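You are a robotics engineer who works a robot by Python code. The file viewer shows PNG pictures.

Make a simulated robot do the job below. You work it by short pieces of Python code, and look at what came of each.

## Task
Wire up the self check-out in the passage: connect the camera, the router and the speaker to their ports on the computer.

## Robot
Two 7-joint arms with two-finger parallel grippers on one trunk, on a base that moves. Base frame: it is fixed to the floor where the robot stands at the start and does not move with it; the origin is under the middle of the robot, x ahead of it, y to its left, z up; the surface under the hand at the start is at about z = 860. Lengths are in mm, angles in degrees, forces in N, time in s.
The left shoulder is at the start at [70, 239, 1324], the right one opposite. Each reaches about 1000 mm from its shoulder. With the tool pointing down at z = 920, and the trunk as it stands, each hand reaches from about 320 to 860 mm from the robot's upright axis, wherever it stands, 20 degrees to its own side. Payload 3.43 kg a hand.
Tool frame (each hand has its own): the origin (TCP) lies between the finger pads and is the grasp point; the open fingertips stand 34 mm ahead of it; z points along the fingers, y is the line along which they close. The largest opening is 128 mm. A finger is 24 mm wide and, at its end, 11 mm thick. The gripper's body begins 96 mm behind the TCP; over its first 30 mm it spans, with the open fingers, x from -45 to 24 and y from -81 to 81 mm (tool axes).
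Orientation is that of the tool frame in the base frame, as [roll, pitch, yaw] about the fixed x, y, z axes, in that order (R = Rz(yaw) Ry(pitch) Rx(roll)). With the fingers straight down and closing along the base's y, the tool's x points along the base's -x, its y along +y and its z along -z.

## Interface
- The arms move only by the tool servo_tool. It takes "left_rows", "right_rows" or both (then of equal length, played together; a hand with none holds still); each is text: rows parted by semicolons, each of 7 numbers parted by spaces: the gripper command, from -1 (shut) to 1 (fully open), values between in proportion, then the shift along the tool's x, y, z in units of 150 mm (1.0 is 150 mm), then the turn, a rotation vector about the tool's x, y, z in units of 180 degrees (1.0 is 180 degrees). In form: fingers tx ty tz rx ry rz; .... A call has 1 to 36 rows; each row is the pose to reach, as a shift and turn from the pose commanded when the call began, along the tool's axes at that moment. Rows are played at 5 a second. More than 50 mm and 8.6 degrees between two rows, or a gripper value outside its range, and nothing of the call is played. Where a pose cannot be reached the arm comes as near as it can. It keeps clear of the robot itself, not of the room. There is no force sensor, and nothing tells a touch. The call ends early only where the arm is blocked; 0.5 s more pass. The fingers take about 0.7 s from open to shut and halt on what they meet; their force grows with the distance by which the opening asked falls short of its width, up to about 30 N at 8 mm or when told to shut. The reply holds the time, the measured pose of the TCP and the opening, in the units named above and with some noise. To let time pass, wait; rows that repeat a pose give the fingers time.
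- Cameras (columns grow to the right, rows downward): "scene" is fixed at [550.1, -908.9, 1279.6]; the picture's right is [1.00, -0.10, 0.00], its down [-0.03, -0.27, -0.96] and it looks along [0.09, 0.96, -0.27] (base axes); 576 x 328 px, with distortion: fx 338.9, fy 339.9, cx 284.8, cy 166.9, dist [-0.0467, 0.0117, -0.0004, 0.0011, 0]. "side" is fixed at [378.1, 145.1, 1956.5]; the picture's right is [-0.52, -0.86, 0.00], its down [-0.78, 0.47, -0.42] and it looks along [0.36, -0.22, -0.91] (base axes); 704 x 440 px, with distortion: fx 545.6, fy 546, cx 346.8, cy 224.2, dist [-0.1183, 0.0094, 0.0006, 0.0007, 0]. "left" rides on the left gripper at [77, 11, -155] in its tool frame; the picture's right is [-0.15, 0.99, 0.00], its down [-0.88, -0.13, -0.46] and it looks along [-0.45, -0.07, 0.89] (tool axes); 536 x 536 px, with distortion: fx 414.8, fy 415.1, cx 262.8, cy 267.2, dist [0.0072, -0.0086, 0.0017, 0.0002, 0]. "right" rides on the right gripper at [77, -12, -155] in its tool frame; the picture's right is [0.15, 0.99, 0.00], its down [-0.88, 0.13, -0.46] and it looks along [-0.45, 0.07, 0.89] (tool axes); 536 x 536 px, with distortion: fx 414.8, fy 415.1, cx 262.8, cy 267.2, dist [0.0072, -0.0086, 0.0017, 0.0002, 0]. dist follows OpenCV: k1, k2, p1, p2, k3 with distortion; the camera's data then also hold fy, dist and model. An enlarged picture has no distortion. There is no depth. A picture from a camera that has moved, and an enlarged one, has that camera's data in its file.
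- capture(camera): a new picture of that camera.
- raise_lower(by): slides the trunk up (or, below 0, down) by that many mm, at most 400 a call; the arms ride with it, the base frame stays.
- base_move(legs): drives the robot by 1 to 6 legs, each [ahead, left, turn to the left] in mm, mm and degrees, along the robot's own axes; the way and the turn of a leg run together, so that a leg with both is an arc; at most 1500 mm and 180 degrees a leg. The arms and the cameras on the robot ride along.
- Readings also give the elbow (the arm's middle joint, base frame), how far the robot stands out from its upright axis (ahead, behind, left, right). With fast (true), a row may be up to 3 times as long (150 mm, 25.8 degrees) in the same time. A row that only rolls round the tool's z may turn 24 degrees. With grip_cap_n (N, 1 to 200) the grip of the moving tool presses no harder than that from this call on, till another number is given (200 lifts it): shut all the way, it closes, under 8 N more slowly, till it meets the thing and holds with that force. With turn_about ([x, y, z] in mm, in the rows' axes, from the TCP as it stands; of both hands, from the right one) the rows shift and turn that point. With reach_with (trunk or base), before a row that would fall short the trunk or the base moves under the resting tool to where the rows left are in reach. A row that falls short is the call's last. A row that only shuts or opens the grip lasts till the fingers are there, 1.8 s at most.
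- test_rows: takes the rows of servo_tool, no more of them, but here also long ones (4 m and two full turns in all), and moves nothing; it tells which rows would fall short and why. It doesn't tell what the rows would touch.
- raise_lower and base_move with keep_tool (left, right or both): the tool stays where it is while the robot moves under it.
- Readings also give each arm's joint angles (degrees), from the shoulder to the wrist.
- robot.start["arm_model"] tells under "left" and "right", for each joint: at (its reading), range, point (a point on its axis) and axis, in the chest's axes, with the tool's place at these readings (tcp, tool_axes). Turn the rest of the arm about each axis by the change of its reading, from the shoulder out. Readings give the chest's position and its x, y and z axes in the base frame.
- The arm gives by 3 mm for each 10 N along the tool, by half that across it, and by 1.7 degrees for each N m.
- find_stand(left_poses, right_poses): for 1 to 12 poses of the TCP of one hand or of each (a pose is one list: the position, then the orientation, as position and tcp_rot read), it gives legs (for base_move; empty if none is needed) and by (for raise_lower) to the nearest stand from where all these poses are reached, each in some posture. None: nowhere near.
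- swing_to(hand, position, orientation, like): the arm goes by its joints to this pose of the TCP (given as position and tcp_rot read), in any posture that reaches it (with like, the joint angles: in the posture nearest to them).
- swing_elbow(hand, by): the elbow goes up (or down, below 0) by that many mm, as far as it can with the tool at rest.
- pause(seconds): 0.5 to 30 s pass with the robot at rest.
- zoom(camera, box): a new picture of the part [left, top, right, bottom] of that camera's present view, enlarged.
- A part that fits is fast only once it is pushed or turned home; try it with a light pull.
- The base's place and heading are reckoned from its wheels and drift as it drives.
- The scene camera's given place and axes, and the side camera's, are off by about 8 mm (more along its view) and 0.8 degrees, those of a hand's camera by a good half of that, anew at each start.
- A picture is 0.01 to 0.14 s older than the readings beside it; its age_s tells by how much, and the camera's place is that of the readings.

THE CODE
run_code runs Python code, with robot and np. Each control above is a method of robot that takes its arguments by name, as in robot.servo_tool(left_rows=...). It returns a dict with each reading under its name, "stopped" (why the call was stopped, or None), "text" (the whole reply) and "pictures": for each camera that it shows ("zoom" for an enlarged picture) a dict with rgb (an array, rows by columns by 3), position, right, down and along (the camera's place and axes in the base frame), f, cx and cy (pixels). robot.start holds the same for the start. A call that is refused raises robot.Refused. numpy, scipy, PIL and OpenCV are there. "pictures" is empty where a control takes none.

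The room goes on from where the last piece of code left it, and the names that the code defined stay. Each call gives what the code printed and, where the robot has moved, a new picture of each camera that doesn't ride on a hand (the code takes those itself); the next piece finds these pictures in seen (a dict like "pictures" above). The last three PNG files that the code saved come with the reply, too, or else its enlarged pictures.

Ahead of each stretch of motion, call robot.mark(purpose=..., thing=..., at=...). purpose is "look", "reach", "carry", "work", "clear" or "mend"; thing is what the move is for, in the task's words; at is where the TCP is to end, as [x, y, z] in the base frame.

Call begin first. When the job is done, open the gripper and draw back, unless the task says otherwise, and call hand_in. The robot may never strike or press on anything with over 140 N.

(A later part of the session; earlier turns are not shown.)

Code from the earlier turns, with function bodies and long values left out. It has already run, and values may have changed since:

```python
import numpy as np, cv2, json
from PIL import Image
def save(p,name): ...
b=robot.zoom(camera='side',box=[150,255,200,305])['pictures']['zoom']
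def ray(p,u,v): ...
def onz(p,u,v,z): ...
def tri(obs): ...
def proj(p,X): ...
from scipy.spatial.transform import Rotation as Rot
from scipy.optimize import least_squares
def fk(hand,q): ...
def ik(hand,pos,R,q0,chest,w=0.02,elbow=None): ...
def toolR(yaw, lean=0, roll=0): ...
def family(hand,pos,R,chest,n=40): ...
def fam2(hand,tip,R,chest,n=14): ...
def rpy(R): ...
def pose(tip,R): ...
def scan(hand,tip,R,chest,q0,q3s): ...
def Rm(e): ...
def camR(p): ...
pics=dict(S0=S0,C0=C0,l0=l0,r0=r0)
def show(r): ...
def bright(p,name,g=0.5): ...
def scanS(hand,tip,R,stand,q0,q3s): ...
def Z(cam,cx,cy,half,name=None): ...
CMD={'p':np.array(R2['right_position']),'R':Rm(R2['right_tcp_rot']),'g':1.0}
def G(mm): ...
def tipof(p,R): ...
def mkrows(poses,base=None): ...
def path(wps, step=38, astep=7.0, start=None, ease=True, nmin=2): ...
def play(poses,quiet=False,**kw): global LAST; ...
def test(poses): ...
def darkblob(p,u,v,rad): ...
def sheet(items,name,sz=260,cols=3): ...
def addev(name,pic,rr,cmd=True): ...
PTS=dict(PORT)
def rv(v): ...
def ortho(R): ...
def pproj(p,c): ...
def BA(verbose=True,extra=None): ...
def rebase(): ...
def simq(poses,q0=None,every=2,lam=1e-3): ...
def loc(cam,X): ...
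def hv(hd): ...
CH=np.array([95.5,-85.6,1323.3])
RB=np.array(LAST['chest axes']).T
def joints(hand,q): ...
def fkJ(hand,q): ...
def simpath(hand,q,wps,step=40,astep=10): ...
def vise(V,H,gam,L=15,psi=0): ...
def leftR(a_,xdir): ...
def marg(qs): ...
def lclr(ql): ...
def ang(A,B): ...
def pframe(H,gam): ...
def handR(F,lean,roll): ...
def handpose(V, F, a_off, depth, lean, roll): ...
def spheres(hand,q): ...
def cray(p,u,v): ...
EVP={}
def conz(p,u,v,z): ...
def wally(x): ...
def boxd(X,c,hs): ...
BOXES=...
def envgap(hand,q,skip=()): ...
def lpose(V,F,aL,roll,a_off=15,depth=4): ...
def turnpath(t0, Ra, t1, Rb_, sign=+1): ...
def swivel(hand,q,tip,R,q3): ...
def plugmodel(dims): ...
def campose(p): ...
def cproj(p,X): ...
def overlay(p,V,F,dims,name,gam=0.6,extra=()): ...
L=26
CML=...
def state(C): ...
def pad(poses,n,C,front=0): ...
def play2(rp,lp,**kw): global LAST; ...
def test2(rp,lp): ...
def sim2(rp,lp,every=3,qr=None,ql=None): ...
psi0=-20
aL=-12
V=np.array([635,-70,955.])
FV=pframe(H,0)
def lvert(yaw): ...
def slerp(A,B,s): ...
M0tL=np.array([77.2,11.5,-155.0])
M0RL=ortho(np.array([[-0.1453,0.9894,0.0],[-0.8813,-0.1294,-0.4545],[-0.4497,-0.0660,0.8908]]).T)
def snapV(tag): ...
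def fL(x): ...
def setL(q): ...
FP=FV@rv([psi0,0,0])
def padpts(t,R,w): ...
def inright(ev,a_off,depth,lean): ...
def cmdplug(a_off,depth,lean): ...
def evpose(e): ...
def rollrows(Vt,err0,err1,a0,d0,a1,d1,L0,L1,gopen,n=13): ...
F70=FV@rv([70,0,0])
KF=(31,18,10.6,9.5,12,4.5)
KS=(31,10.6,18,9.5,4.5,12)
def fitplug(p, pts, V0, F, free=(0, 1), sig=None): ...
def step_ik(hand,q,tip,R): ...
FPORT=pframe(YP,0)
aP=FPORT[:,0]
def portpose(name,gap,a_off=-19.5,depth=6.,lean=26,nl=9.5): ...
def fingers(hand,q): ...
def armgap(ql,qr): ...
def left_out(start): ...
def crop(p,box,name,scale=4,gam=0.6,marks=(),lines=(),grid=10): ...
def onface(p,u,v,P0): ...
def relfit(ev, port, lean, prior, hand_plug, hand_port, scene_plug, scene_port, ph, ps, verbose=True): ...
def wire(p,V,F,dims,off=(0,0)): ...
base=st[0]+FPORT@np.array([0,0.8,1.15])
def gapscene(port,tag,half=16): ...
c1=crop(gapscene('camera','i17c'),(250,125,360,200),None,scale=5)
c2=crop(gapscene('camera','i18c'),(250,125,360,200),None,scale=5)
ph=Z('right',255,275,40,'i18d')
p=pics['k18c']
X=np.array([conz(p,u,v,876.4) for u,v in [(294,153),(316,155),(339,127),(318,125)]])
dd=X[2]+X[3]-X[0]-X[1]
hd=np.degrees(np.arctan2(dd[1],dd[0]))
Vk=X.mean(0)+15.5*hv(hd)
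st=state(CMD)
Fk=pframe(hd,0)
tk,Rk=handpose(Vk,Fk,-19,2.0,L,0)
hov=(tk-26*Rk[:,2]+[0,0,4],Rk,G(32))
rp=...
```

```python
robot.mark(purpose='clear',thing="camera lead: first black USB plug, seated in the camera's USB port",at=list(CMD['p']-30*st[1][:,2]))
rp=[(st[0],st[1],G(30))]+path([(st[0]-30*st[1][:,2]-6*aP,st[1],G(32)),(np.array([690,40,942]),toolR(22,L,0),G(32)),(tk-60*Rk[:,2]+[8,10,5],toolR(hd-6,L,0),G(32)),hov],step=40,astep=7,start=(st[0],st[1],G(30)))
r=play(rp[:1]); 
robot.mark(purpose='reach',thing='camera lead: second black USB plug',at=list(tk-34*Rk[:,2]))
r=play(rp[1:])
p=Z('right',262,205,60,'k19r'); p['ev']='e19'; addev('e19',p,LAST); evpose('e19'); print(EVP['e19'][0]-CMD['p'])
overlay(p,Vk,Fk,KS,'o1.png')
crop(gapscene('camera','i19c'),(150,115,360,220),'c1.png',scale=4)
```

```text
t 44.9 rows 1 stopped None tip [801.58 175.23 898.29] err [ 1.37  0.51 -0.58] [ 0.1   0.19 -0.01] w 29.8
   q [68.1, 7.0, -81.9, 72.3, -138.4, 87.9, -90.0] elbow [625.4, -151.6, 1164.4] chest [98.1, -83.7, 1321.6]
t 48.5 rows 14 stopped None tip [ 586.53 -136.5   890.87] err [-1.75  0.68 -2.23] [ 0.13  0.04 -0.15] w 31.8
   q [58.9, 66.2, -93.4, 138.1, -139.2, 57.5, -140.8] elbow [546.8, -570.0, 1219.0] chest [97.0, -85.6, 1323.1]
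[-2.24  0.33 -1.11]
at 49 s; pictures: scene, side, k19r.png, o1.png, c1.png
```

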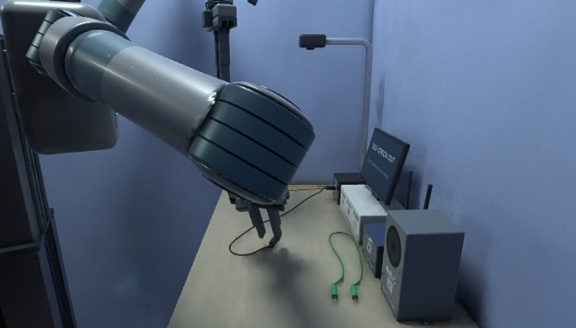

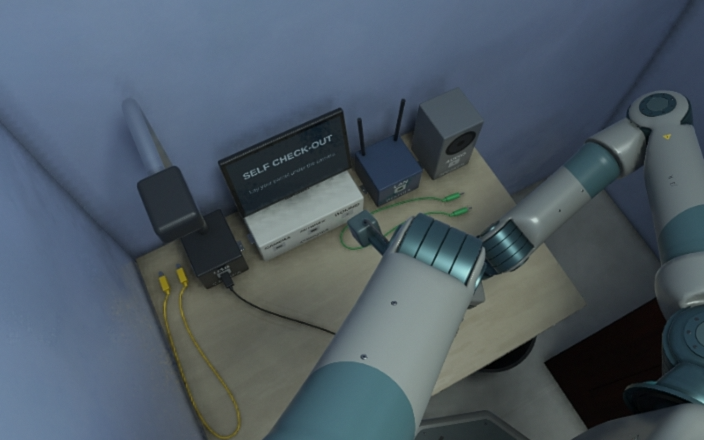

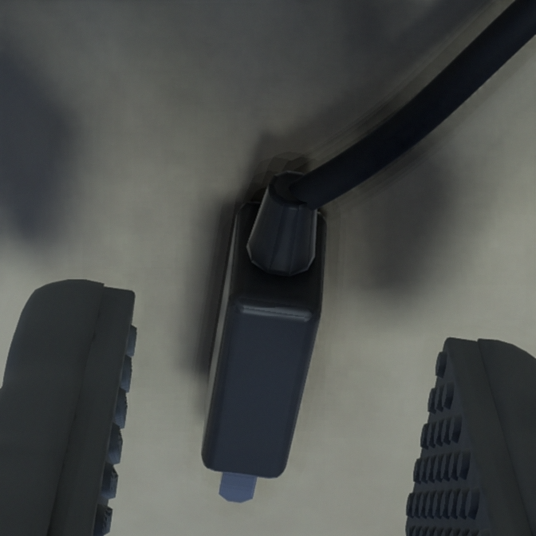

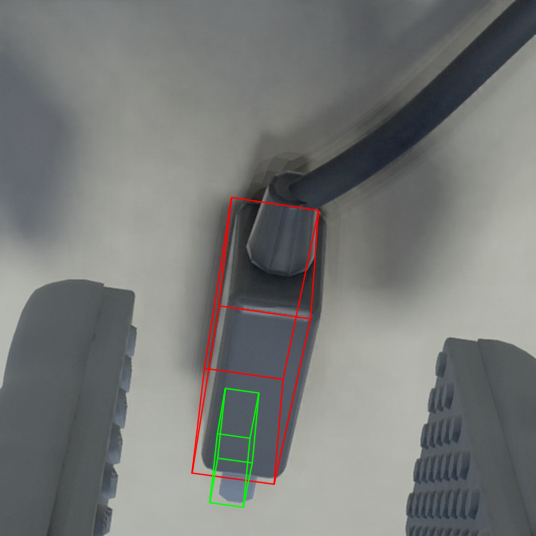

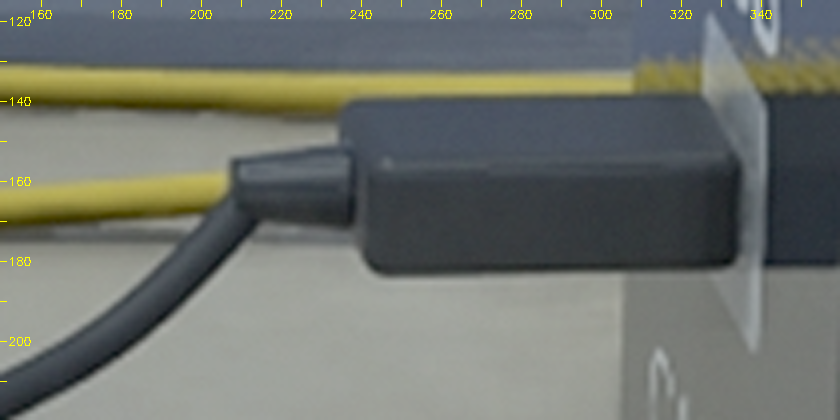

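```python
ql0=np.array(LAST['left_joint angles'],float)
tL,RL=lpose(V,FV,aL,psi0,13.2,7)
qt=swivel('left',[109,-13,-138,83,-25,33,45],tL,RL,-139); print(qt)
qr_now=np.array(LAST['right_joint angles'],float)
for s in np.linspace(0,1,11):
    q=ql0+(qt-ql0)*s; p_,R_,_,_=fkJ('left',q); print(round(s,1),tipof(RB@p_+CH,RB@R_).round(0),joints('left',q)[5].round(0),envgap('left',q,('wall',)),envgap('left',q,tuple(BOXES)),round(armgap(q,qr_now)))
```

```text
[ 107.27  -11.99 -139.     81.7   -22.65   33.91   43.37]
0.0 [ 472.    7. 1262.] [ 472.    8. 1532.] (31, 'wall') (31, 'wall') 203
0.1 [ 494.   -5. 1238.] [ 504.   13. 1507.] (31, 'wall') (31, 'wall') 179
0.2 [ 516.  -15. 1213.] [ 534.   18. 1480.] (32, 'wall') (32, 'wall') 158
0.3 [ 537.  -24. 1185.] [ 561.   23. 1450.] (34, 'wall') (34, 'wall') 140
0.4 [ 558.  -33. 1156.] [ 585.   27. 1417.] (36, 'wall') (36, 'wall') 128
0.5 [ 577.  -40. 1124.] [ 606.   31. 1383.] (39, 'wall') (39, 'wall') 121
0.6 [ 595.  -46. 1091.] [ 624.   34. 1347.] (43, 'wall') (43, 'wall') 113
0.7 [ 611.  -52. 1057.] [ 639.   37. 1310.] (48, 'wall') (48, 'wall') 105
0.8 [ 626.  -57. 1021.] [ 651.   38. 1273.] (54, 'wall') (54, 'wall') 105
0.9 [638. -62. 985.] [ 660.   38. 1235.] (61, 'wall') (61, 'wall') 112
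1.0 [648. -67. 948.] [ 666.   38. 1197.] (66, 'head') (68, 'wall') 108
at 49 s; pictures: none, as the robot has not moved
```

```python
Vk2=Vk+Fk@np.array([-0.3,1.3,0]); tk,Rk=handpose(Vk2,Fk,-19,1.6,L,0); tk=tk-np.array([-1.5,.3,-1.0])
pl=path([(tk,Rk,G(28))],step=12,nmin=3)
r=play(pl+[(tk,Rk,-1.0)])
p=Z('right',262,262,60,'k20r'); p['ev']='e20'; addev('e20',p,LAST); evpose('e20'); print(EVP['e20'][0]-CMD['p'], 'grip',Fk.T@(tipof(*EVP['e20'])-Vk2))
def swingL(tip,R,like):
    global LAST
    r=robot.swing_to(hand='left',position=[float(x) for x in np.array(tip)-34*R[:,2]],orientation=[float(x) for x in rpy(R)],like=[float(x) for x in like]); LAST=r
    CML.update(p=np.array(tip)-34*R[:,2],R=R)
    Rr=Rm(r['left_tcp_rot']); print('swing t',r['time'],'stopped',r['stopped'],'tip',tipof(np.array(r['left_position']),Rr),'err',np.array(r['left_position'])-CML['p'],np.degrees(Rot.from_matrix(Rr@R.T).as_rotvec()),'w',r['left_width'],'q',r['left_joint angles'],'elbow',r['left_elbow'],'chest',r['chest position'],'right',r['right_position'],r['right_width'])
    return r
if 9<LAST['right_width']<11.5:
    robot.mark(purpose='reach',thing='camera lead: left hand to take the nose of the second black USB plug',at=list(tL-34*RL[:,2]))
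    r=swingL(tL,RL,qt); print(CMD['p'])
```

```text
t 50.9 rows 5 stopped None tip [ 595.97 -127.28  867.54] err [ 2.74 -0.4   0.44] [ 0.16  0.32 -0.12] w 9.8
   q [56.9, 63.8, -93.7, 134.3, -140.9, 55.8, -140.9] elbow [549.9, -558.9, 1203.9] chest [97.2, -85.5, 1323.1]
[ 1.46 -0.25 -0.36] grip [-18.16  -2.76  -0.94]
swing t 54.3 stopped None tip [648.16 -67.69 949.01] err [ 0.07 -0.52  0.63] [0.19 0.1  0.02] w 26.6 q [107.7, -11.4, -138.2, 83.2, -24.7, 33.4, 45.3] elbow [481.8, 212.4, 1426.8] chest [97.9, -86.5, 1322.1] right [589.6, -140.7, 898.1] 9.8
[ 586.96 -140.4   897.66]
at 54 s; pictures: scene, side, k20r.png
```

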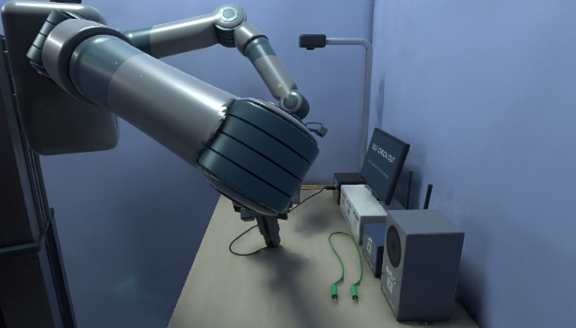

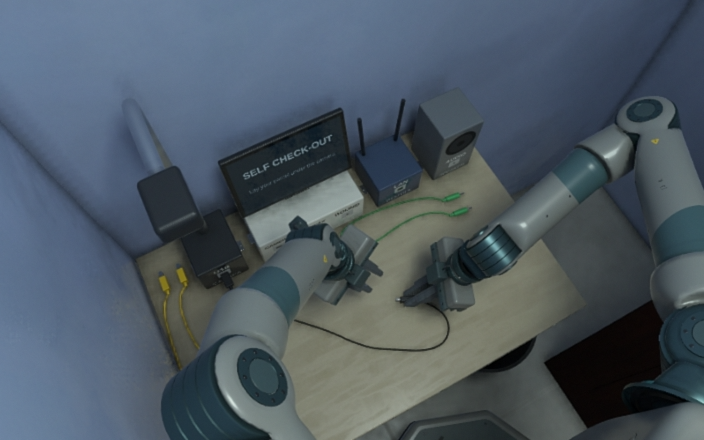

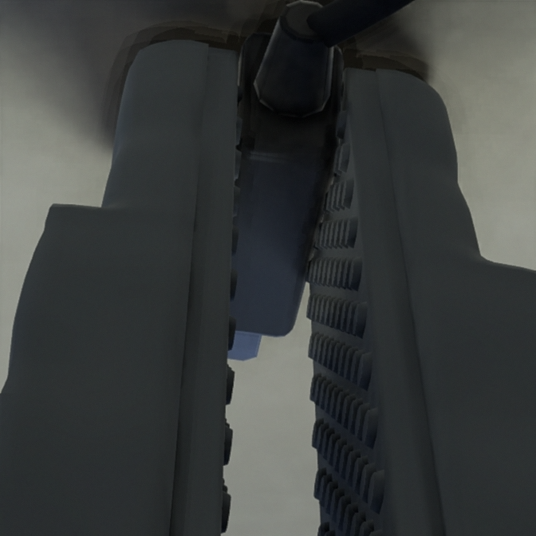

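```python
def toV(grip,aoffL,short=1.0,err=np.array([1.3,1.8,0.2]),via=None):
    tl=(tipof(np.array(LAST['left_position']),Rm(LAST['left_tcp_rot']))+state(CML)[0])/2
    Vt=tl-FP@np.array([aoffL+short,0,-7])
    t,R=handpose(Vt,FV,grip[0],grip[1],L,psi0); t2,R2_=handpose(Vt-[0,0,6],FV,grip[0]-22,grip[1],L,-14)
    return Vt,[(t2-err,R2_,-1.),(t-err,R,-1.)]
grip=(-18.2,0.9)
Vt,wp=toV(grip,15.0)
rp=path([(state(CMD)[0]+[0,4,24],toolR(hd-6,L,-1),-1.0)]+wp,step=20,astep=5.5)
sim2(rp,pad([],len(rp),CML),every=4); test(rp)
robot.mark(purpose='carry',thing='camera lead: second black USB plug to the left hand, to be turned flat',at=list(wp[-1][0]-34*wp[-1][1][:,2]))
r=play(rp)
def snapV(tag):
    p=Z('right',262,262,60); p['ev']=tag; pics[tag+'r']=p; addev(tag,p,LAST); evpose(tag); print('right ev-cmd',EVP[tag][0]-CMD['p'])
    q=Z('left',262,250,50); Rc=ortho(camR(q)@M0RL.T); tl=(q['position']-Rc@M0tL+np.array(LAST['left_position']))/2; print('left ev-cmd',tl-CML['p'])
    q['tool']=(tl,ortho(Rc+Rm(LAST['left_tcp_rot']))); setL(q); pics[tag+'l']=q
    s=Z('scene',*loc('scene',V),16); s['ev']='c'; pics[tag+'c']=s
    s2=Z('side',*loc('side',V),20); s2['ev']='s'; pics[tag+'s']=s2
    return p,q,s,s2
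p,q,s,s2=snapV('v21')
Vp,Fp=inright('v21',*grip,L); print('left tips in plug frame',Fp.T@(tipof(*q['tool'])-Vp))
overlay(q,Vp,Fp,KS,'o1.png',extra=padpts(*q['tool'],26.6)); save(s,'o2.png'); save(s2,'o3.png')
```

```text
0 R [  57   63  -93  136 -141   59 -138] (149, 'wardrobe') L [ 107  -11 -138   82  -25   34   45] (65, 'wall') gap 104 dq 3.0 1.0 err 0.0 0.1
4 R [  59   52  -89  143 -146   89 -112] (175, 'speaker') L [ 107  -11 -138   82  -25   34   45] (65, 'wall') gap 77 dq 8.0 0.0 err 0.0 0.1
8 R [  61   36  -88  141 -141  116  -89] (128, 'speaker') L [ 107  -11 -138   82  -25   34   45] (65, 'wall') gap 62 dq 6.0 0.0 err 0.2 0.1
10 R [  69   32  -95  136 -137  116  -86] (137, 'speaker') L [ 107  -11 -138   82  -25   34   45] (65, 'wall') gap 39 dq 2.0 0.0 err 0.2 0.1
min [np.float64(39.28305362192391), (128, 'speaker'), (65, 'wall')]
11 every row is in reach
t 57.1 rows 11 stopped None tip [615.4  -78.73 954.51] err [1.18 1.45 0.34] [ 0.13  0.22 -0.27] w 9.8
   q [72.7, 31.3, -99.0, 136.5, -134.6, 113.6, -82.1] elbow [658.1, -326.6, 1207.7] chest [97.9, -85.4, 1323.6]
right ev-cmd [ 0.6   0.75 -0.1 ]
left ev-cmd [ 0.32 -0.09  0.67]
left tips in plug frame [17.48  0.58 -5.92]
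at 57 s; pictures: scene, side, o1.png, o2.png, o3.png
```

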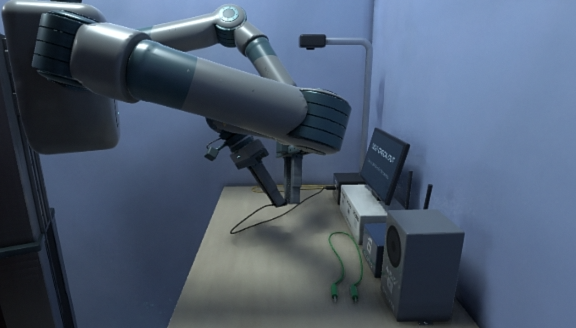

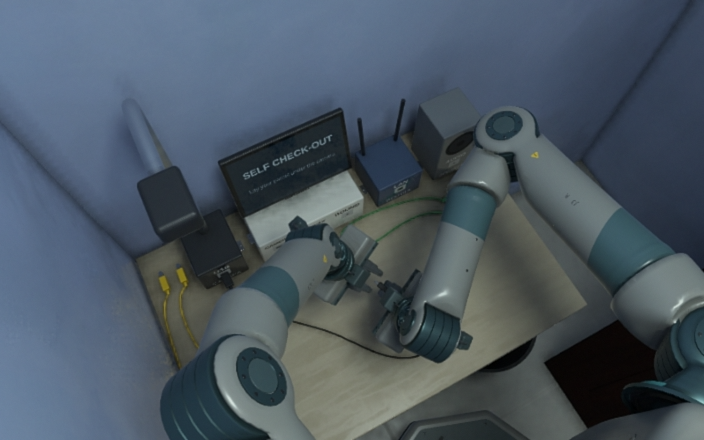

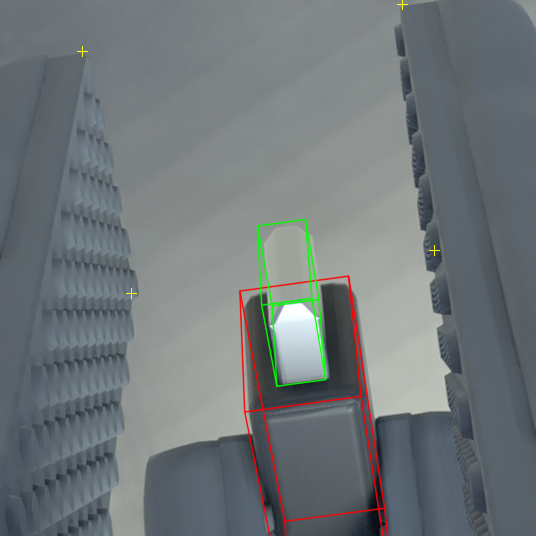

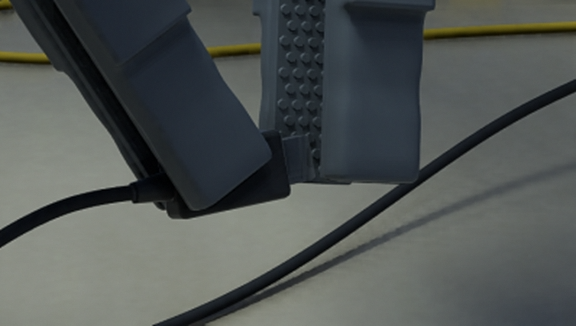

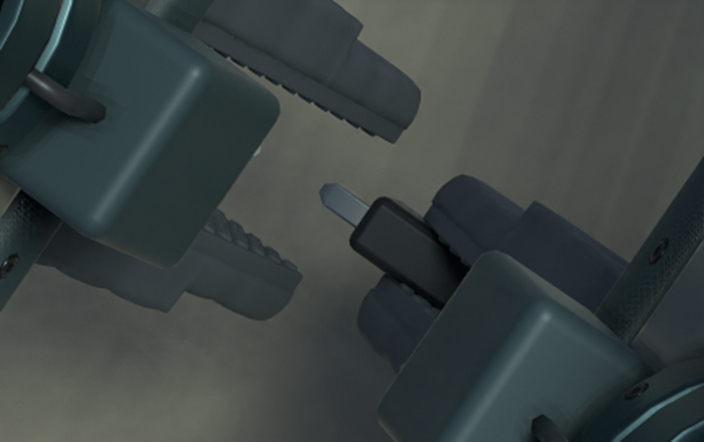

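```python
def closeL(corr):
    st=state(CMD); sl=state(CML); t1=st[0]+FP@np.array(corr)
    return play2([(t1,st[1],-1.)]*3,[(sl[0],sl[1],G(18)),(sl[0],sl[1],G(16)),(sl[0],sl[1],-1.)])
robot.mark(purpose='work',thing='camera lead: turn the second black USB plug flat between the hands',at=list(handpose(Vt,FV,-19.5,7,L,70)[0]-34*handR(FV,L,70)[:,2]))
r=closeL([2.2,0.7,0.7])
s2=Z('side',*loc('side',V),20,'v22s')
def doroll(grip,gopen,tag,a1=-19.5,d1=6.5,L0=26,err1=np.array([1.6,0.8,0.3]),aoffL=15.0):
    tl=np.mean([tipof(np.array(x['left_position']),Rm(x['left_tcp_rot'])) for x in LHIST[-3:]],0)
    Vt=tl-FP@np.array([aoffL,0,-7]); Vc,Fc=cmdplug(*grip,L0); print('Vt',Vt,'cmd err',Vt-Vc)
    rp=[(*state(CMD)[:2],G(gopen))]+rollrows(Vt,Vt-Vc,err1,grip[0],grip[1],a1,d1,L0,L,G(gopen))
    return Vt,rp
LHIST=[LAST]
if 2.5<LAST['left_width']<5:
    Vt,rp=doroll(grip,33,'v23'); sim2(rp,pad([],len(rp),CML),every=4); test(rp)
```

```text
t 58.4 rows 3 stopped None
  right tip [617.5  -76.83 955.01] err [1.57 1.7  0.42] [ 0.13  0.22 -0.27] w 9.7
     q [74.2, 30.9, -100.4, 136.2, -133.7, 112.4, -81.2] elbow [657.4, -327.4, 1213.1]
  left tip [648.49 -67.16 948.8 ] err [ 0.47 -0.02  0.43] [ 0.25  0.22 -0.  ] w 3.3
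     q [107.6, -11.5, -138.2, 83.0, -24.6, 33.6, 45.3] elbow [481.3, 213.4, 1426.9]
Vt [633.68 -70.56 955.38] cmd err [ 0.86  0.84 -0.13]
0 R [  74   31 -101  136 -134  112  -82] (153, 'speaker') L [ 107  -11 -138   82  -25   34   45] (65, 'wall') gap 37 dq 1.0 1.0 err 0.1 0.1
4 R [  70   51  -94  141 -139   83  -86] (182, 'speaker') L [ 107  -11 -138   82  -25   34   45] (65, 'wall') gap 39 dq 9.0 0.0 err 0.0 0.1
8 R [  59   68  -90  135 -140   38  -90] (127, 'wardrobe') L [ 107  -11 -138   82  -25   34   45] (65, 'wall') gap 49 dq 12.0 0.0 err 0.0 0.1
12 R [  64   71 -110  121 -129  -11  -97] (112, 'wardrobe') L [ 107  -11 -138   82  -25   34   45] (65, 'wall') gap 91 dq 13.0 0.0 err 0.2 0.1
13 R [  64   71 -112  119 -130  -16  -95] (116, 'wardrobe') L [ 107  -11 -138   82  -25   34   45] (65, 'wall') gap 97 dq 5.0 0.0 err 0.0 0.1
min [np.float64(37.123325240111456), (103, 'wardrobe'), (65, 'wall')]
14 every row is in reach
at 58 s; pictures: scene, side, v22s.png
```

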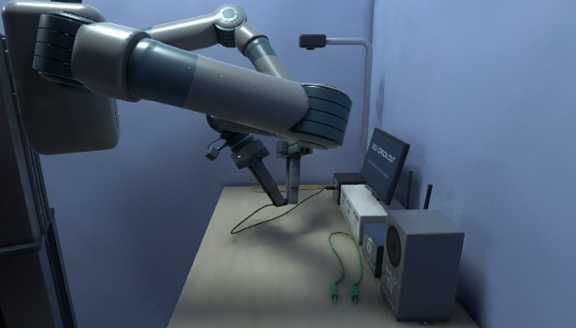

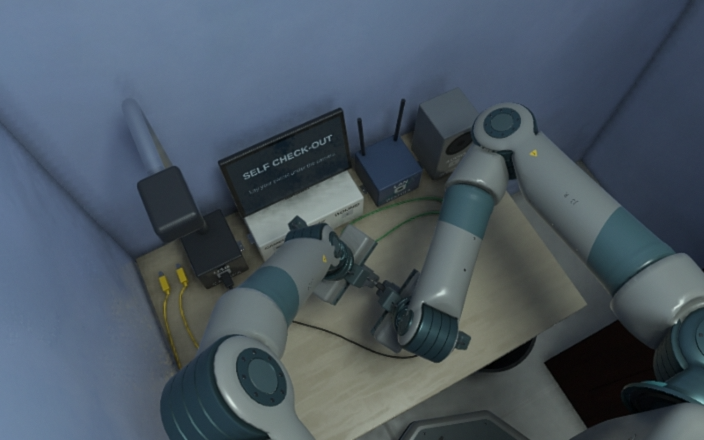

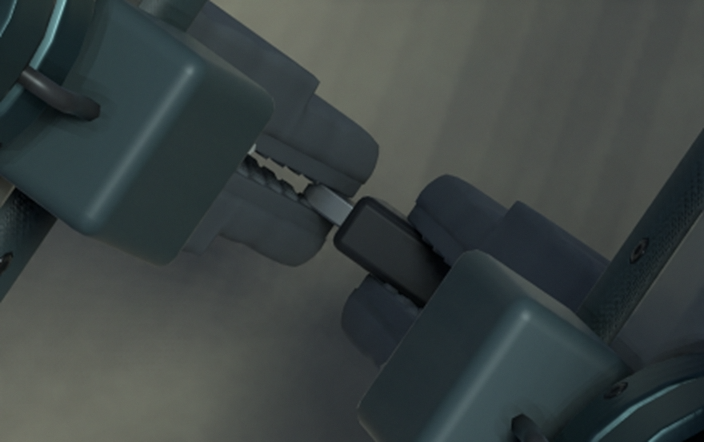

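```python
Vt,rp=doroll(grip,33,'v23',aoffL=15.6,err1=np.array([1.6,-0.8,-0.8]))
r=play(rp); print(r['left_width'],r['left_elbow'])
p=Z('right',262,250,60,'v23r'); p['ev']='v23'; addev('v23',p,LAST); evpose('v23'); print(EVP['v23'][0]-CMD['p'])
overlay(p,Vt,F70,KF,'o1.png')
s2=Z('side',*loc('side',V),20,'v23s')
```

```text
Vt [633.12 -70.78 955.38] cmd err [ 0.31  0.62 -0.13]
t 62.1 rows 14 stopped None tip [612.81 -70.81 954.1 ] err [1.61 0.83 0.19] [-0.08  0.03 -0.09] w 32.8
   q [58.2, 71.4, -104.3, 120.7, -134.3, -12.8, -91.3] elbow [518.4, -599.2, 1228.6] chest [97.2, -86.9, 1322.1]
3.3 [482.7, 213.5, 1427.4]
[ 1.07 -0.13 -0.07]
at 62 s; pictures: scene, side, v23r.png, o1.png, v23s.png
```

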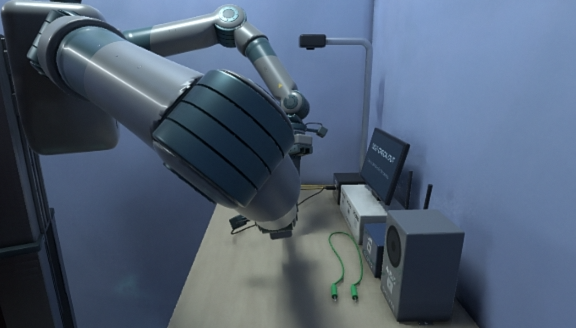

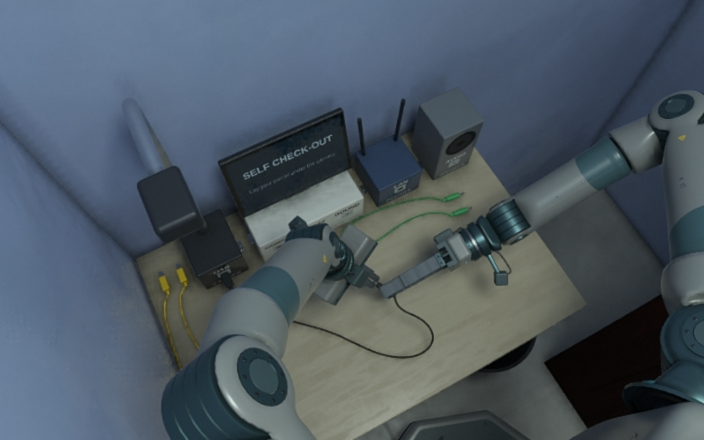

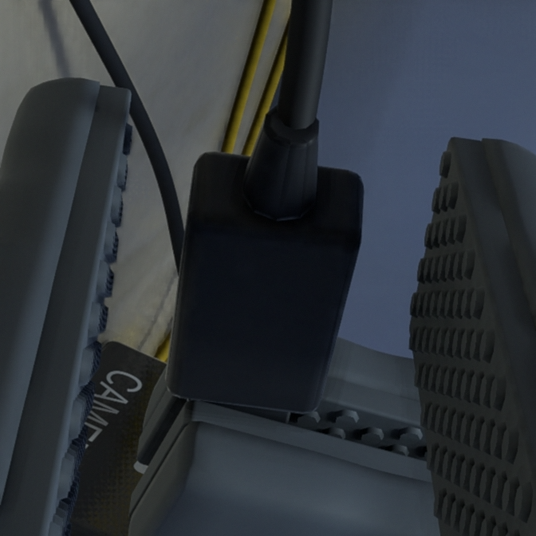

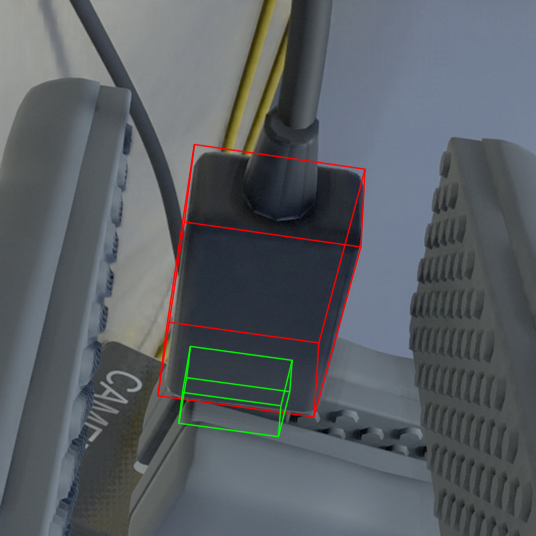

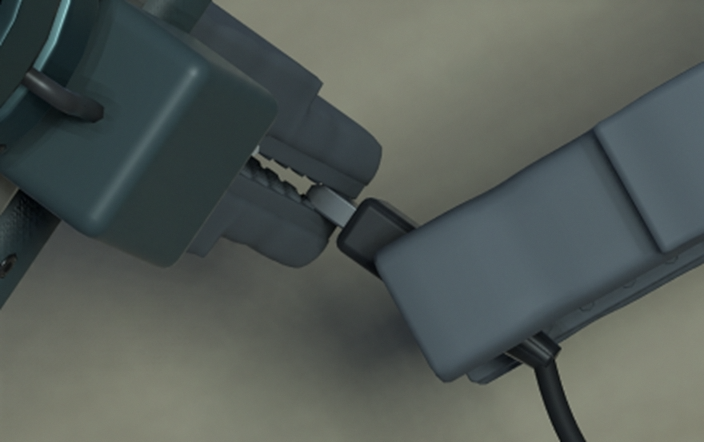

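```python
def closeR(corr,gpre):
    st=state(CMD); sl=state(CML); t=st[0]+F70@np.array(corr)
    return play2([(t,st[1],G(gpre+3)),(t,st[1],G(gpre)),(t,st[1],-1.)],[(sl[0],sl[1],-1.)]*3)
r=closeR([0,-0.6,0],22)
PTS['c_cam']=PTS['c_cam']+FPORT@np.array([-1.5,-1.8,0.5])
def toport(name,Vt,mid,gap=20,nl=9.5,err=np.array([3,2,0.5]),a_off=-20,depth=6.):
    pp=portpose(name,gap,a_off,depth,L,nl); p2=portpose(name,gap+28,a_off,depth,L,nl)
    rp=path([(*handpose(Vt+[-8,-4,0],pframe(19,0),a_off,depth,L,55),-1.),(*handpose(np.array(mid),pframe(8,0),a_off,depth,L,20),-1.),(p2[0]-err+[0,0,4],p2[1],-1.),(pp[0]-err,pp[1],-1.)],step=36,astep=7)
    sl=state(CML); lo_=left_out((sl[0],sl[1],G(24)))
    n=max(len(rp)+4,len(lo_)+1)
    return pad(rp,n,CMD,front=4),pad([(sl[0],sl[1],G(24))]+lo_,n,CML)
rp,lp=toport('c_cam',Vt,[690,-10,942])
sim2(rp,lp,every=4); test2(rp,lp)
if 16<LAST['right_width']<18.5:
    robot.mark(purpose='carry',thing="camera lead: second black USB plug to the computer's CAMERA port",at=list(rp[-1][0]-34*rp[-1][1][:,2]))
    r=play2(rp,lp)
    ph=Z('right',255,290,30,'i24d'); ph['ev']='i24'; addev('i24',ph,LAST); evpose('i24'); print(EVP['i24'][0]-CMD['p'])
    ps=gapscene('c_cam','i24c'); crop(ps,(150,115,360,220),'c1.png',scale=5)
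```

```text
t 63.1 rows 3 stopped None
  right tip [612.84 -70.96 953.71] err [1.73 0.82 0.26] [0.12 0.22 0.14] w 16.7
     q [58.3, 71.3, -104.4, 120.6, -134.7, -13.0, -90.8] elbow [520.9, -596.8, 1228.2]
  left tip [648.23 -67.52 948.73] err [ 0.27 -0.32  0.33] [ 0.12  0.29 -0.08] w 3.3
     q [107.6, -11.3, -138.2, 83.0, -24.6, 33.8, 45.3] elbow [482.7, 213.5, 1427.4]
0 R [  59   71 -106  120 -136  -14  -90] (109, 'wardrobe') L [ 107  -11 -138   82  -25   34   45] (65, 'wall') gap 96 dq 1.0 1.0 err 0.1 0.1
4 R [  56   72 -101  123 -132   -8  -94] (101, 'wardrobe') L [ 129  -16 -140   93  -25   40   54] (89, 'head') gap 148 dq 7.0 7.0 err 0.1 0.0
8 R [  37   64  -65  136 -143   46  -87] (115, 'wardrobe') L [ 149  -10 -133  107  -22   47   57] (100, 'head') gap 162 dq 14.0 5.0 err 0.1 0.0
12 R [  53   38  -71  124 -144   89  -84] (130, 'speaker') L [ 158   -3 -129  113  -19   53   58] (108, 'wall') gap 75 dq 8.0 0.0 err 0.0 0.0
16 R [  60   23  -75   97 -143   96  -88] (112, 'comp') L [ 158   -3 -129  113  -19   53   58] (108, 'wall') gap 135 dq 2.0 0.0 err 0.0 0.0
min [np.float64(74.76796535928293), (78, 'wardrobe'), (65, 'head')]
17 every row is in reach
t 67.4 rows 17 stopped None
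  right tip [770.59  50.8  896.49] err [ 2.89  1.73 -1.57] [ 0.08 -0.2  -0.11] w 16.7
     q [61.9, 23.6, -78.2, 97.8, -141.7, 95.3, -86.1] elbow [635.6, -281.8, 1138.2]
  left tip [ 477.2    9.6 1261.3] err [-0.8  1.6 -0.7] [-0. -0.  0.] w 26.4
     q [146.8, 4.9, -115.0, 113.5, -37.2, 60.9, 76.9] elbow [293.5, 255.8, 1671.5]
[ 2.95  1.32 -1.72]
at 67 s; pictures: scene, side, i24d.png, c1.png
```

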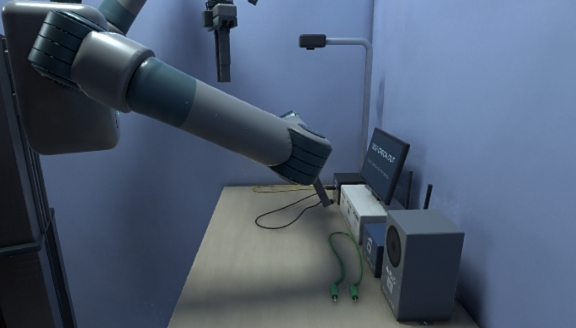

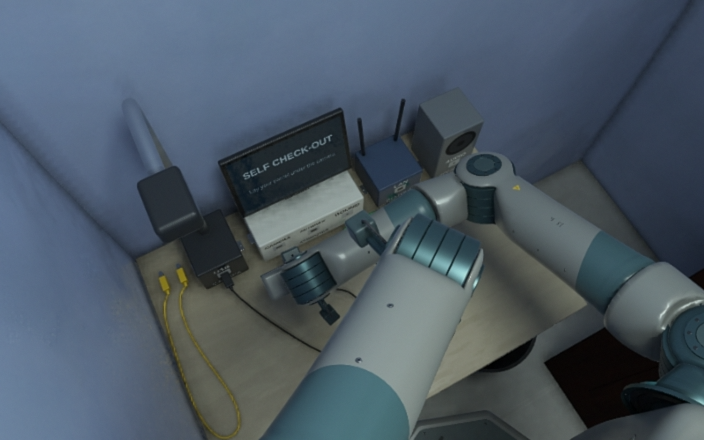

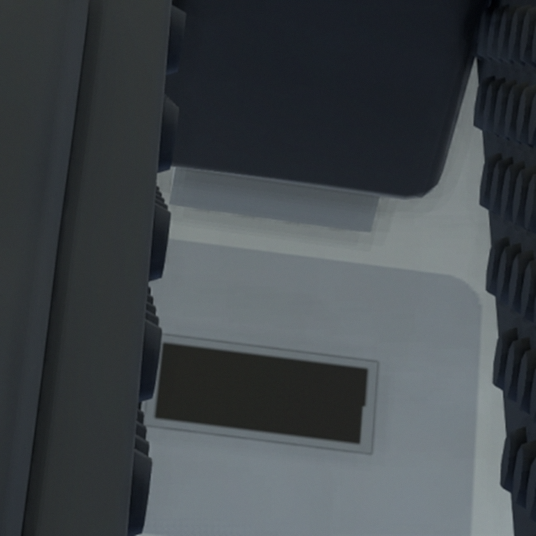

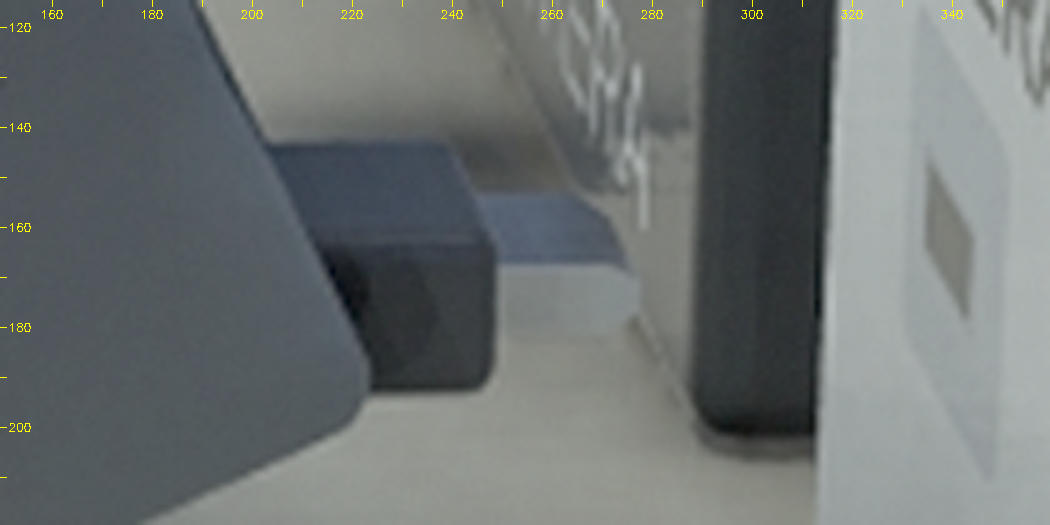

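```python
def rect(w,h,pts): # order: (-y,-z),(+y,-z),(+y,+z),(-y,+z)
    return [((0,sy*w/2,sz*h/2),*uv) for (sy,sz),uv in zip([(-1,-1),(1,-1),(1,1),(-1,1)],pts) if uv is not None]
SCN=rect(13.3,5.7,[(343.3,179),(334.5,162.5),(335.2,146),(344,162)])
HP=[((7.2,-6,2.25),170,205),((7.2,6,2.25),371,232)]
fit=relfit('i24','c_cam',26,[-20.6,0,-6.5],HP,rect(13.3,5.7,[(163,343),(368,368),(360,443),(155,417)]),
   [((7.2,-6,2.25),271,167.3),((7.2,-6,-2.25),271,181.5),((7.2,6,2.25),264,153),((9.5,-4.7,0),278,173.5)],SCN,ph,ps)
print(fit['grip'])
st=state(CMD); rel=fit['rel']; adv=rel[0]-9.5-3.5
robot.mark(purpose='work',thing="camera lead: plug into the computer's CAMERA port",at=list(CMD['p']+FPORT@rel))
rows=[(st[0]+FPORT@np.array([adv*x,rel[1]*s,rel[2]*s]),st[1],-1.) for x,s in ((.3,.6),(.7,1),(.92,1),(1,1))]
r=play(rows)
ph=Z('right',255,290,30,'i25d'); ph['ev']='i25'; addev('i25',ph,LAST); evpose('i25'); print(EVP['i25'][0]-CMD['p'])
ps=gapscene('c_cam','i25c'); crop(ps,(190,115,400,220),'c1.png',scale=5)
```

```text
x [-0.29  0.08  0.3  -0.09  0.64  1.34 -0.79  2.26 -2.08  0.04] 
res [ 0.13  0.05 -0.24 -0.1   0.31 -0.49 -0.85  0.09  0.39  0.31  0.08  0.19  0.39  0.47 -0.26 -0.06  0.23  0.38 -0.31 -0.82 -0.13  0.05 -0.13  0.74  0.03 -0.19
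  0.06 -0.48]
port - plug face (port axes) [29.76  1.99  0.51] plug axis [57.3  -0.08  0.28] roll 0.06720427404328158
[-20.31  -0.08  -6.8 ]
t 68.4 rows 4 stopped None tip [785.74  51.93 898.07] err [ 1.24  1.77 -0.48] [ 0.17 -0.11 -0.16] w 16.7
   q [62.5, 23.7, -78.0, 95.6, -141.2, 93.8, -87.7] elbow [634.5, -283.6, 1140.2] chest [98.3, -85.1, 1322.1]
[0.79 0.94 0.11]
at 68 s; pictures: scene, side, i25d.png, c1.png
```

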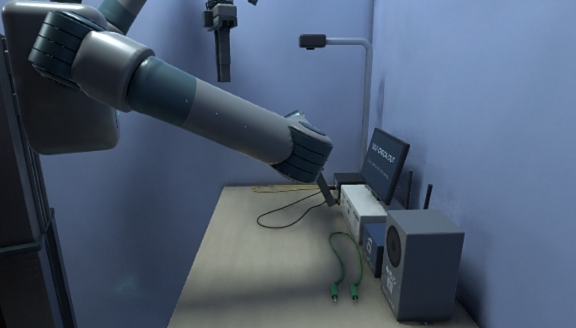

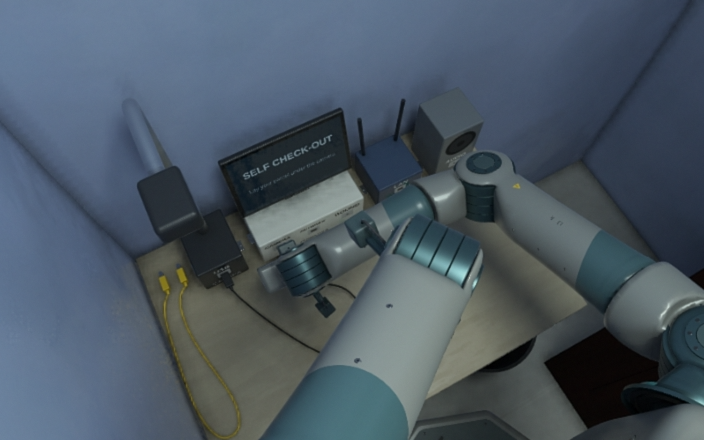

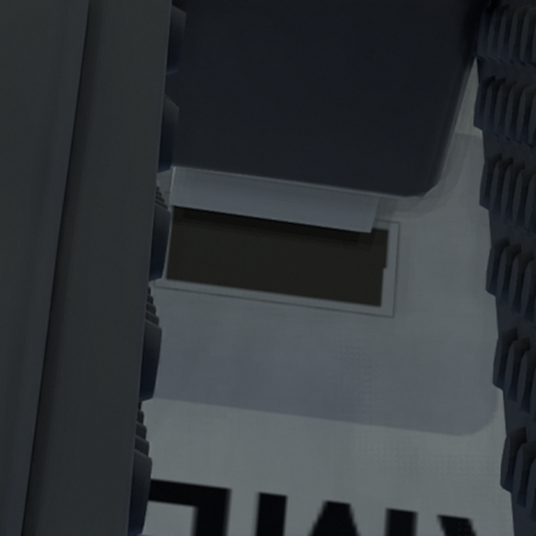

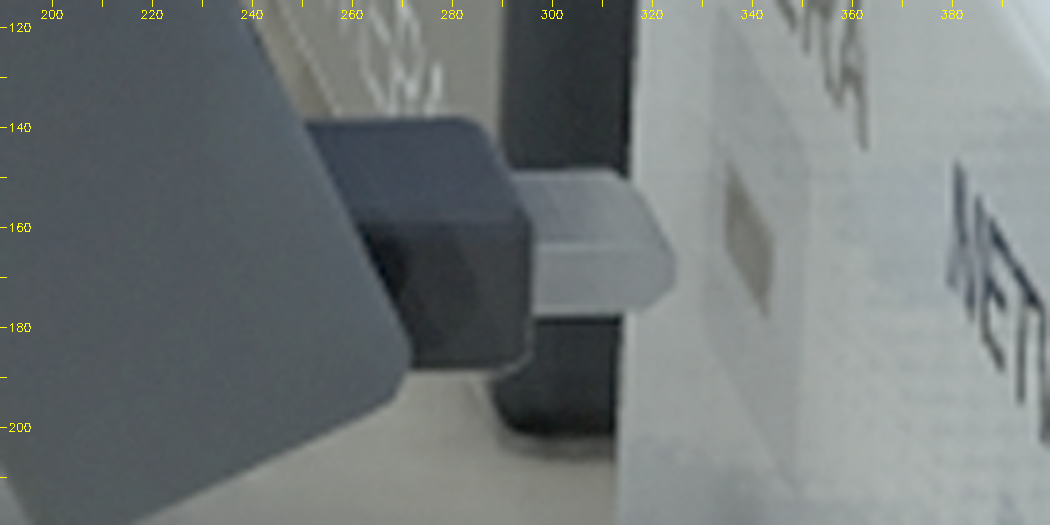

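```python
fit=relfit('i25','c_cam',26,[-20.3,0,-6.8],HP,rect(13.3,5.7,[None,(389,230),(381,306),(166,279)]),
   [((7.2,-6,2.25),318,163),((7.2,-6,-2.25),318,177.3),((7.2,6,2.25),311,148.3),((9.5,-4.7,0),325,169)],SCN,ph,ps)
def push(rel,over,nl=9.5):
    st=state(CMD); base=st[0]+FPORT@np.array([0,rel[1],rel[2]]); end=rel[0]+over
    x0=max(rel[0]-nl-2.0,0.5); xs=[x0*.6]+list(np.linspace(x0,end,int(np.ceil((end-x0)/3.2))+1))+[end]
    return base,st[1],[(base+aP*x,st[1],-1.) for x in xs]
rel=fit['rel']
if np.hypot(rel[1],rel[2])<1.6:
    base,Rp,rows=push(rel,8.0); r=play(rows)
    ph=Z('right',255,275,40,'i26d'); ph['ev']='i26'; addev('i26',ph,LAST); evpose('i26'); print(EVP['i26'][0]-CMD['p'])
    crop(gapscene('c_cam','i26c'),(190,115,400,220),'c1.png',scale=5)
```

```text
x [ 0.22  0.1  -0.14  0.23  0.8   2.05  0.35  1.96  2.35 -0.03] 
res [ 0.16 -0.21 -0.36 -0.29 -0.81 -0.05  0.5   0.45  0.26  0.03  0.72  0.06 -0.12 -0.61 -0.    0.57 -0.15 -0.92 -0.22  0.18 -0.23  0.94 -0.06  0.01 -0.03 -0.36]
port - plug face (port axes) [15.11  1.18 -0.53] plug axis [57.3  -0.17 -0.07] roll 0.1265538450537856
t 70.6 rows 10 stopped None tip [799.74  51.3  897.79] err [-7.3   1.36  0.05] [-0.13  1.01 -0.04] w 16.7
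   q [63.4, 23.3, -77.7, 91.6, -139.4, 91.7, -90.5] elbow [639.6, -278.0, 1148.9] chest [94.5, -84.6, 1322.3]
[-7.49  1.05  0.14]
at 71 s; pictures: scene, side, i26d.png, c1.png
```

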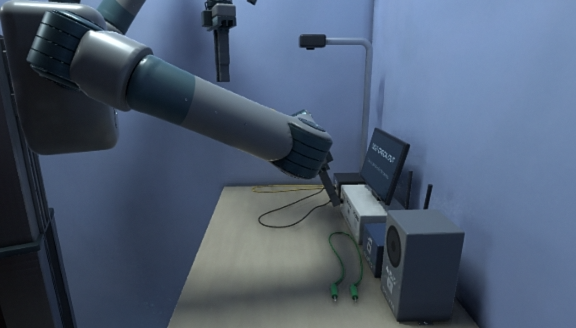

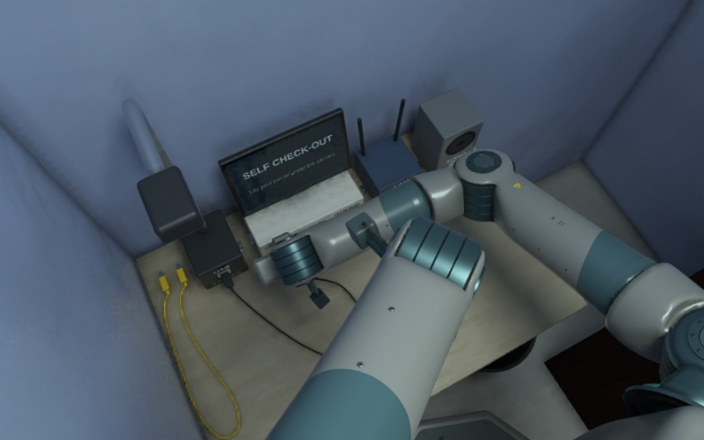

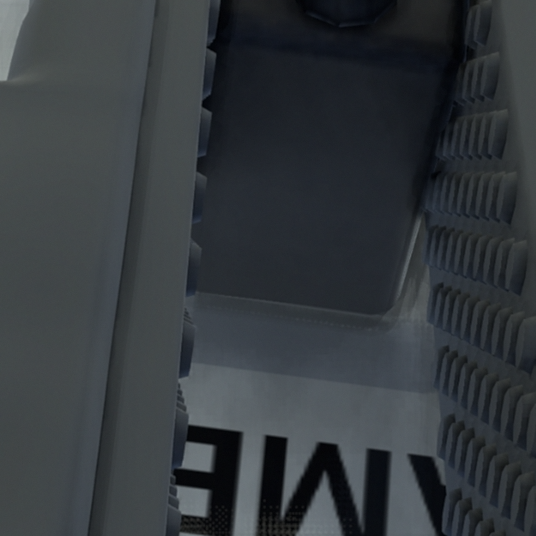

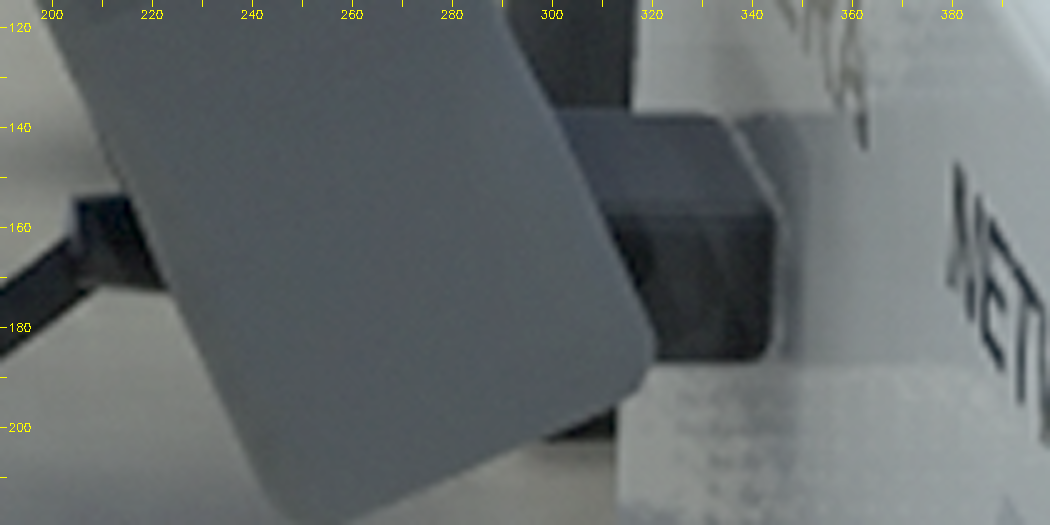

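```python
r=play([(base+aP*x,Rp,-1.) for x in (17,12.6,12.6)])
crop(gapscene('c_cam','i27c'),(190,115,400,220),'c1.png',scale=4)
p=pics['i13y']; pb=dict(b,cam='side',ev='s')
def fy(x):
    out=[]
    Lb,T_,W_=x[6:9]
    for k_,obs in enumerate([[(p,(-Lb,-T_/2,W_),391,303),(p,(-Lb,T_/2,W_),498,317),(p,(0,-T_/2,W_),295,421),(p,(0,T_/2,W_),388,436),(p,(-Lb,-T_/2,0),379,207),(p,(0,-T_/2,0),284,323),
                              (pb,(0,T_/2,W_),205,203),(pb,(0,-T_/2,W_),259,178),(pb,(-Lb,T_/2,W_),250,315),(pb,(-Lb,-T_/2,W_),304,290)],
                             [(p,(-Lb,-T_/2,W_),86,258),(p,(-Lb,T_/2,W_),193,271),(p,(0,T_/2,W_),103,395),(p,(-Lb,-T_/2,0),79,163),
                              (pb,(0,T_/2,W_),364,131),(pb,(0,-T_/2,W_),417,108),(pb,(-Lb,T_/2,W_),408,244),(pb,(-Lb,-T_/2,W_),461,219)]]):
        F=pframe(x[3*k_+2],0); V0=np.array([x[3*k_],x[3*k_+1],858.7])
        for pp_,m_,u,v in obs: out.append((cproj(pp_,V0+F@np.array(m_))+(x[9:11] if pp_ is pb else 0)-(u,v))/2)
    return np.concatenate(out)
s=least_squares(fy,[905,295,-3,902,255,-3,31,14,18,0,0]); print(s.x,np.abs(s.fun).max())
YY=s.x
YS=(YY[6],YY[7],YY[8],11,8,11.7)
overlay(p,np.array([YY[0],YY[1],858.7+YY[8]/2]),pframe(YY[2],0),YS,'o1.png')
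```

```text
t 71.3 rows 3 stopped None tip [800.73  52.   896.32] err [ 3.7   1.39 -1.65] [ 0.1   0.09 -0.11] w 16.7
   q [63.2, 23.5, -78.0, 93.1, -140.5, 92.2, -89.3] elbow [640.2, -280.6, 1146.4] chest [98.6, -85.3, 1322.3]
[904.39 295.41  -3.62 901.22 254.87  -4.53  32.23  13.59  14.8   -2.72   3.57] 1.9851142067263652
at 71 s; pictures: scene, side, c1.png, o1.png
```

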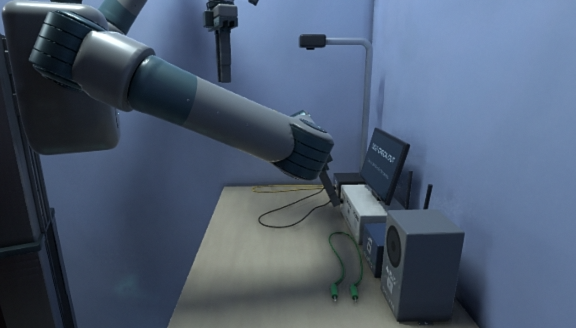

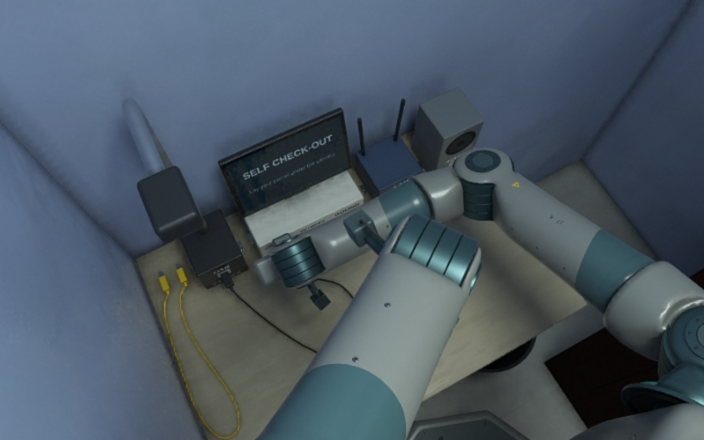

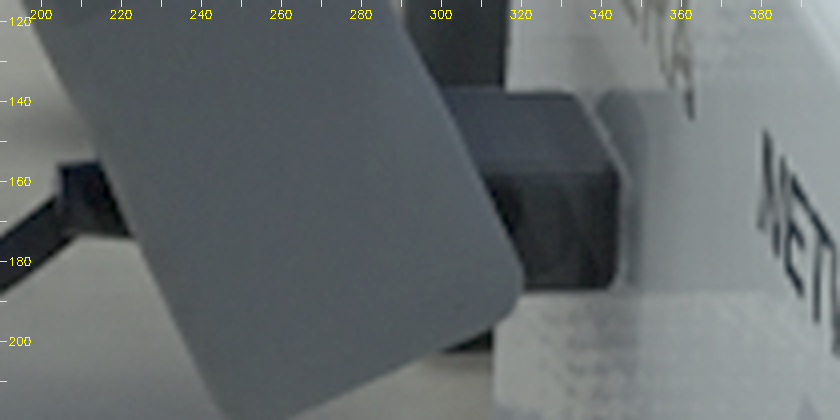

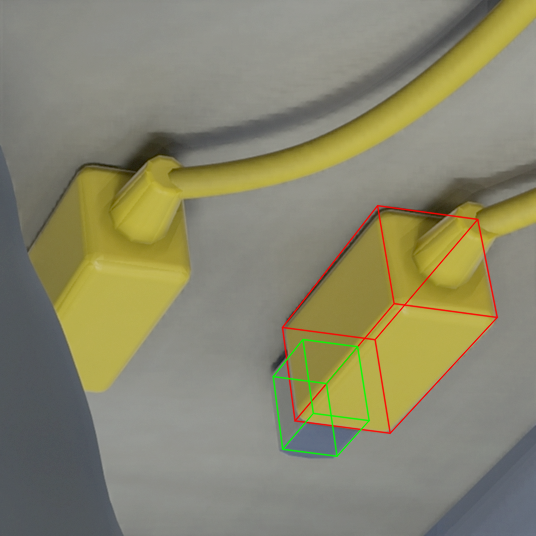

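```python
u,v=loc('right',PTS['c_net']); print(u,v)
p=Z('right',u,v,40,'n27'); p['ev']='i27'; addev('i27',p,LAST); evpose('i27')
r27=robot.capture(camera='right')['pictures']['right']; r27['cam']='right'; r27['ev']='i27'; save(r27,'r27.png')
crop(pics['y2r'],(150,250,340,430),'c1.png',scale=4)
```

```text
103.11477007075737 256.59848899342813
at 71 s; pictures: n27.png, r27.png, c1.png
```

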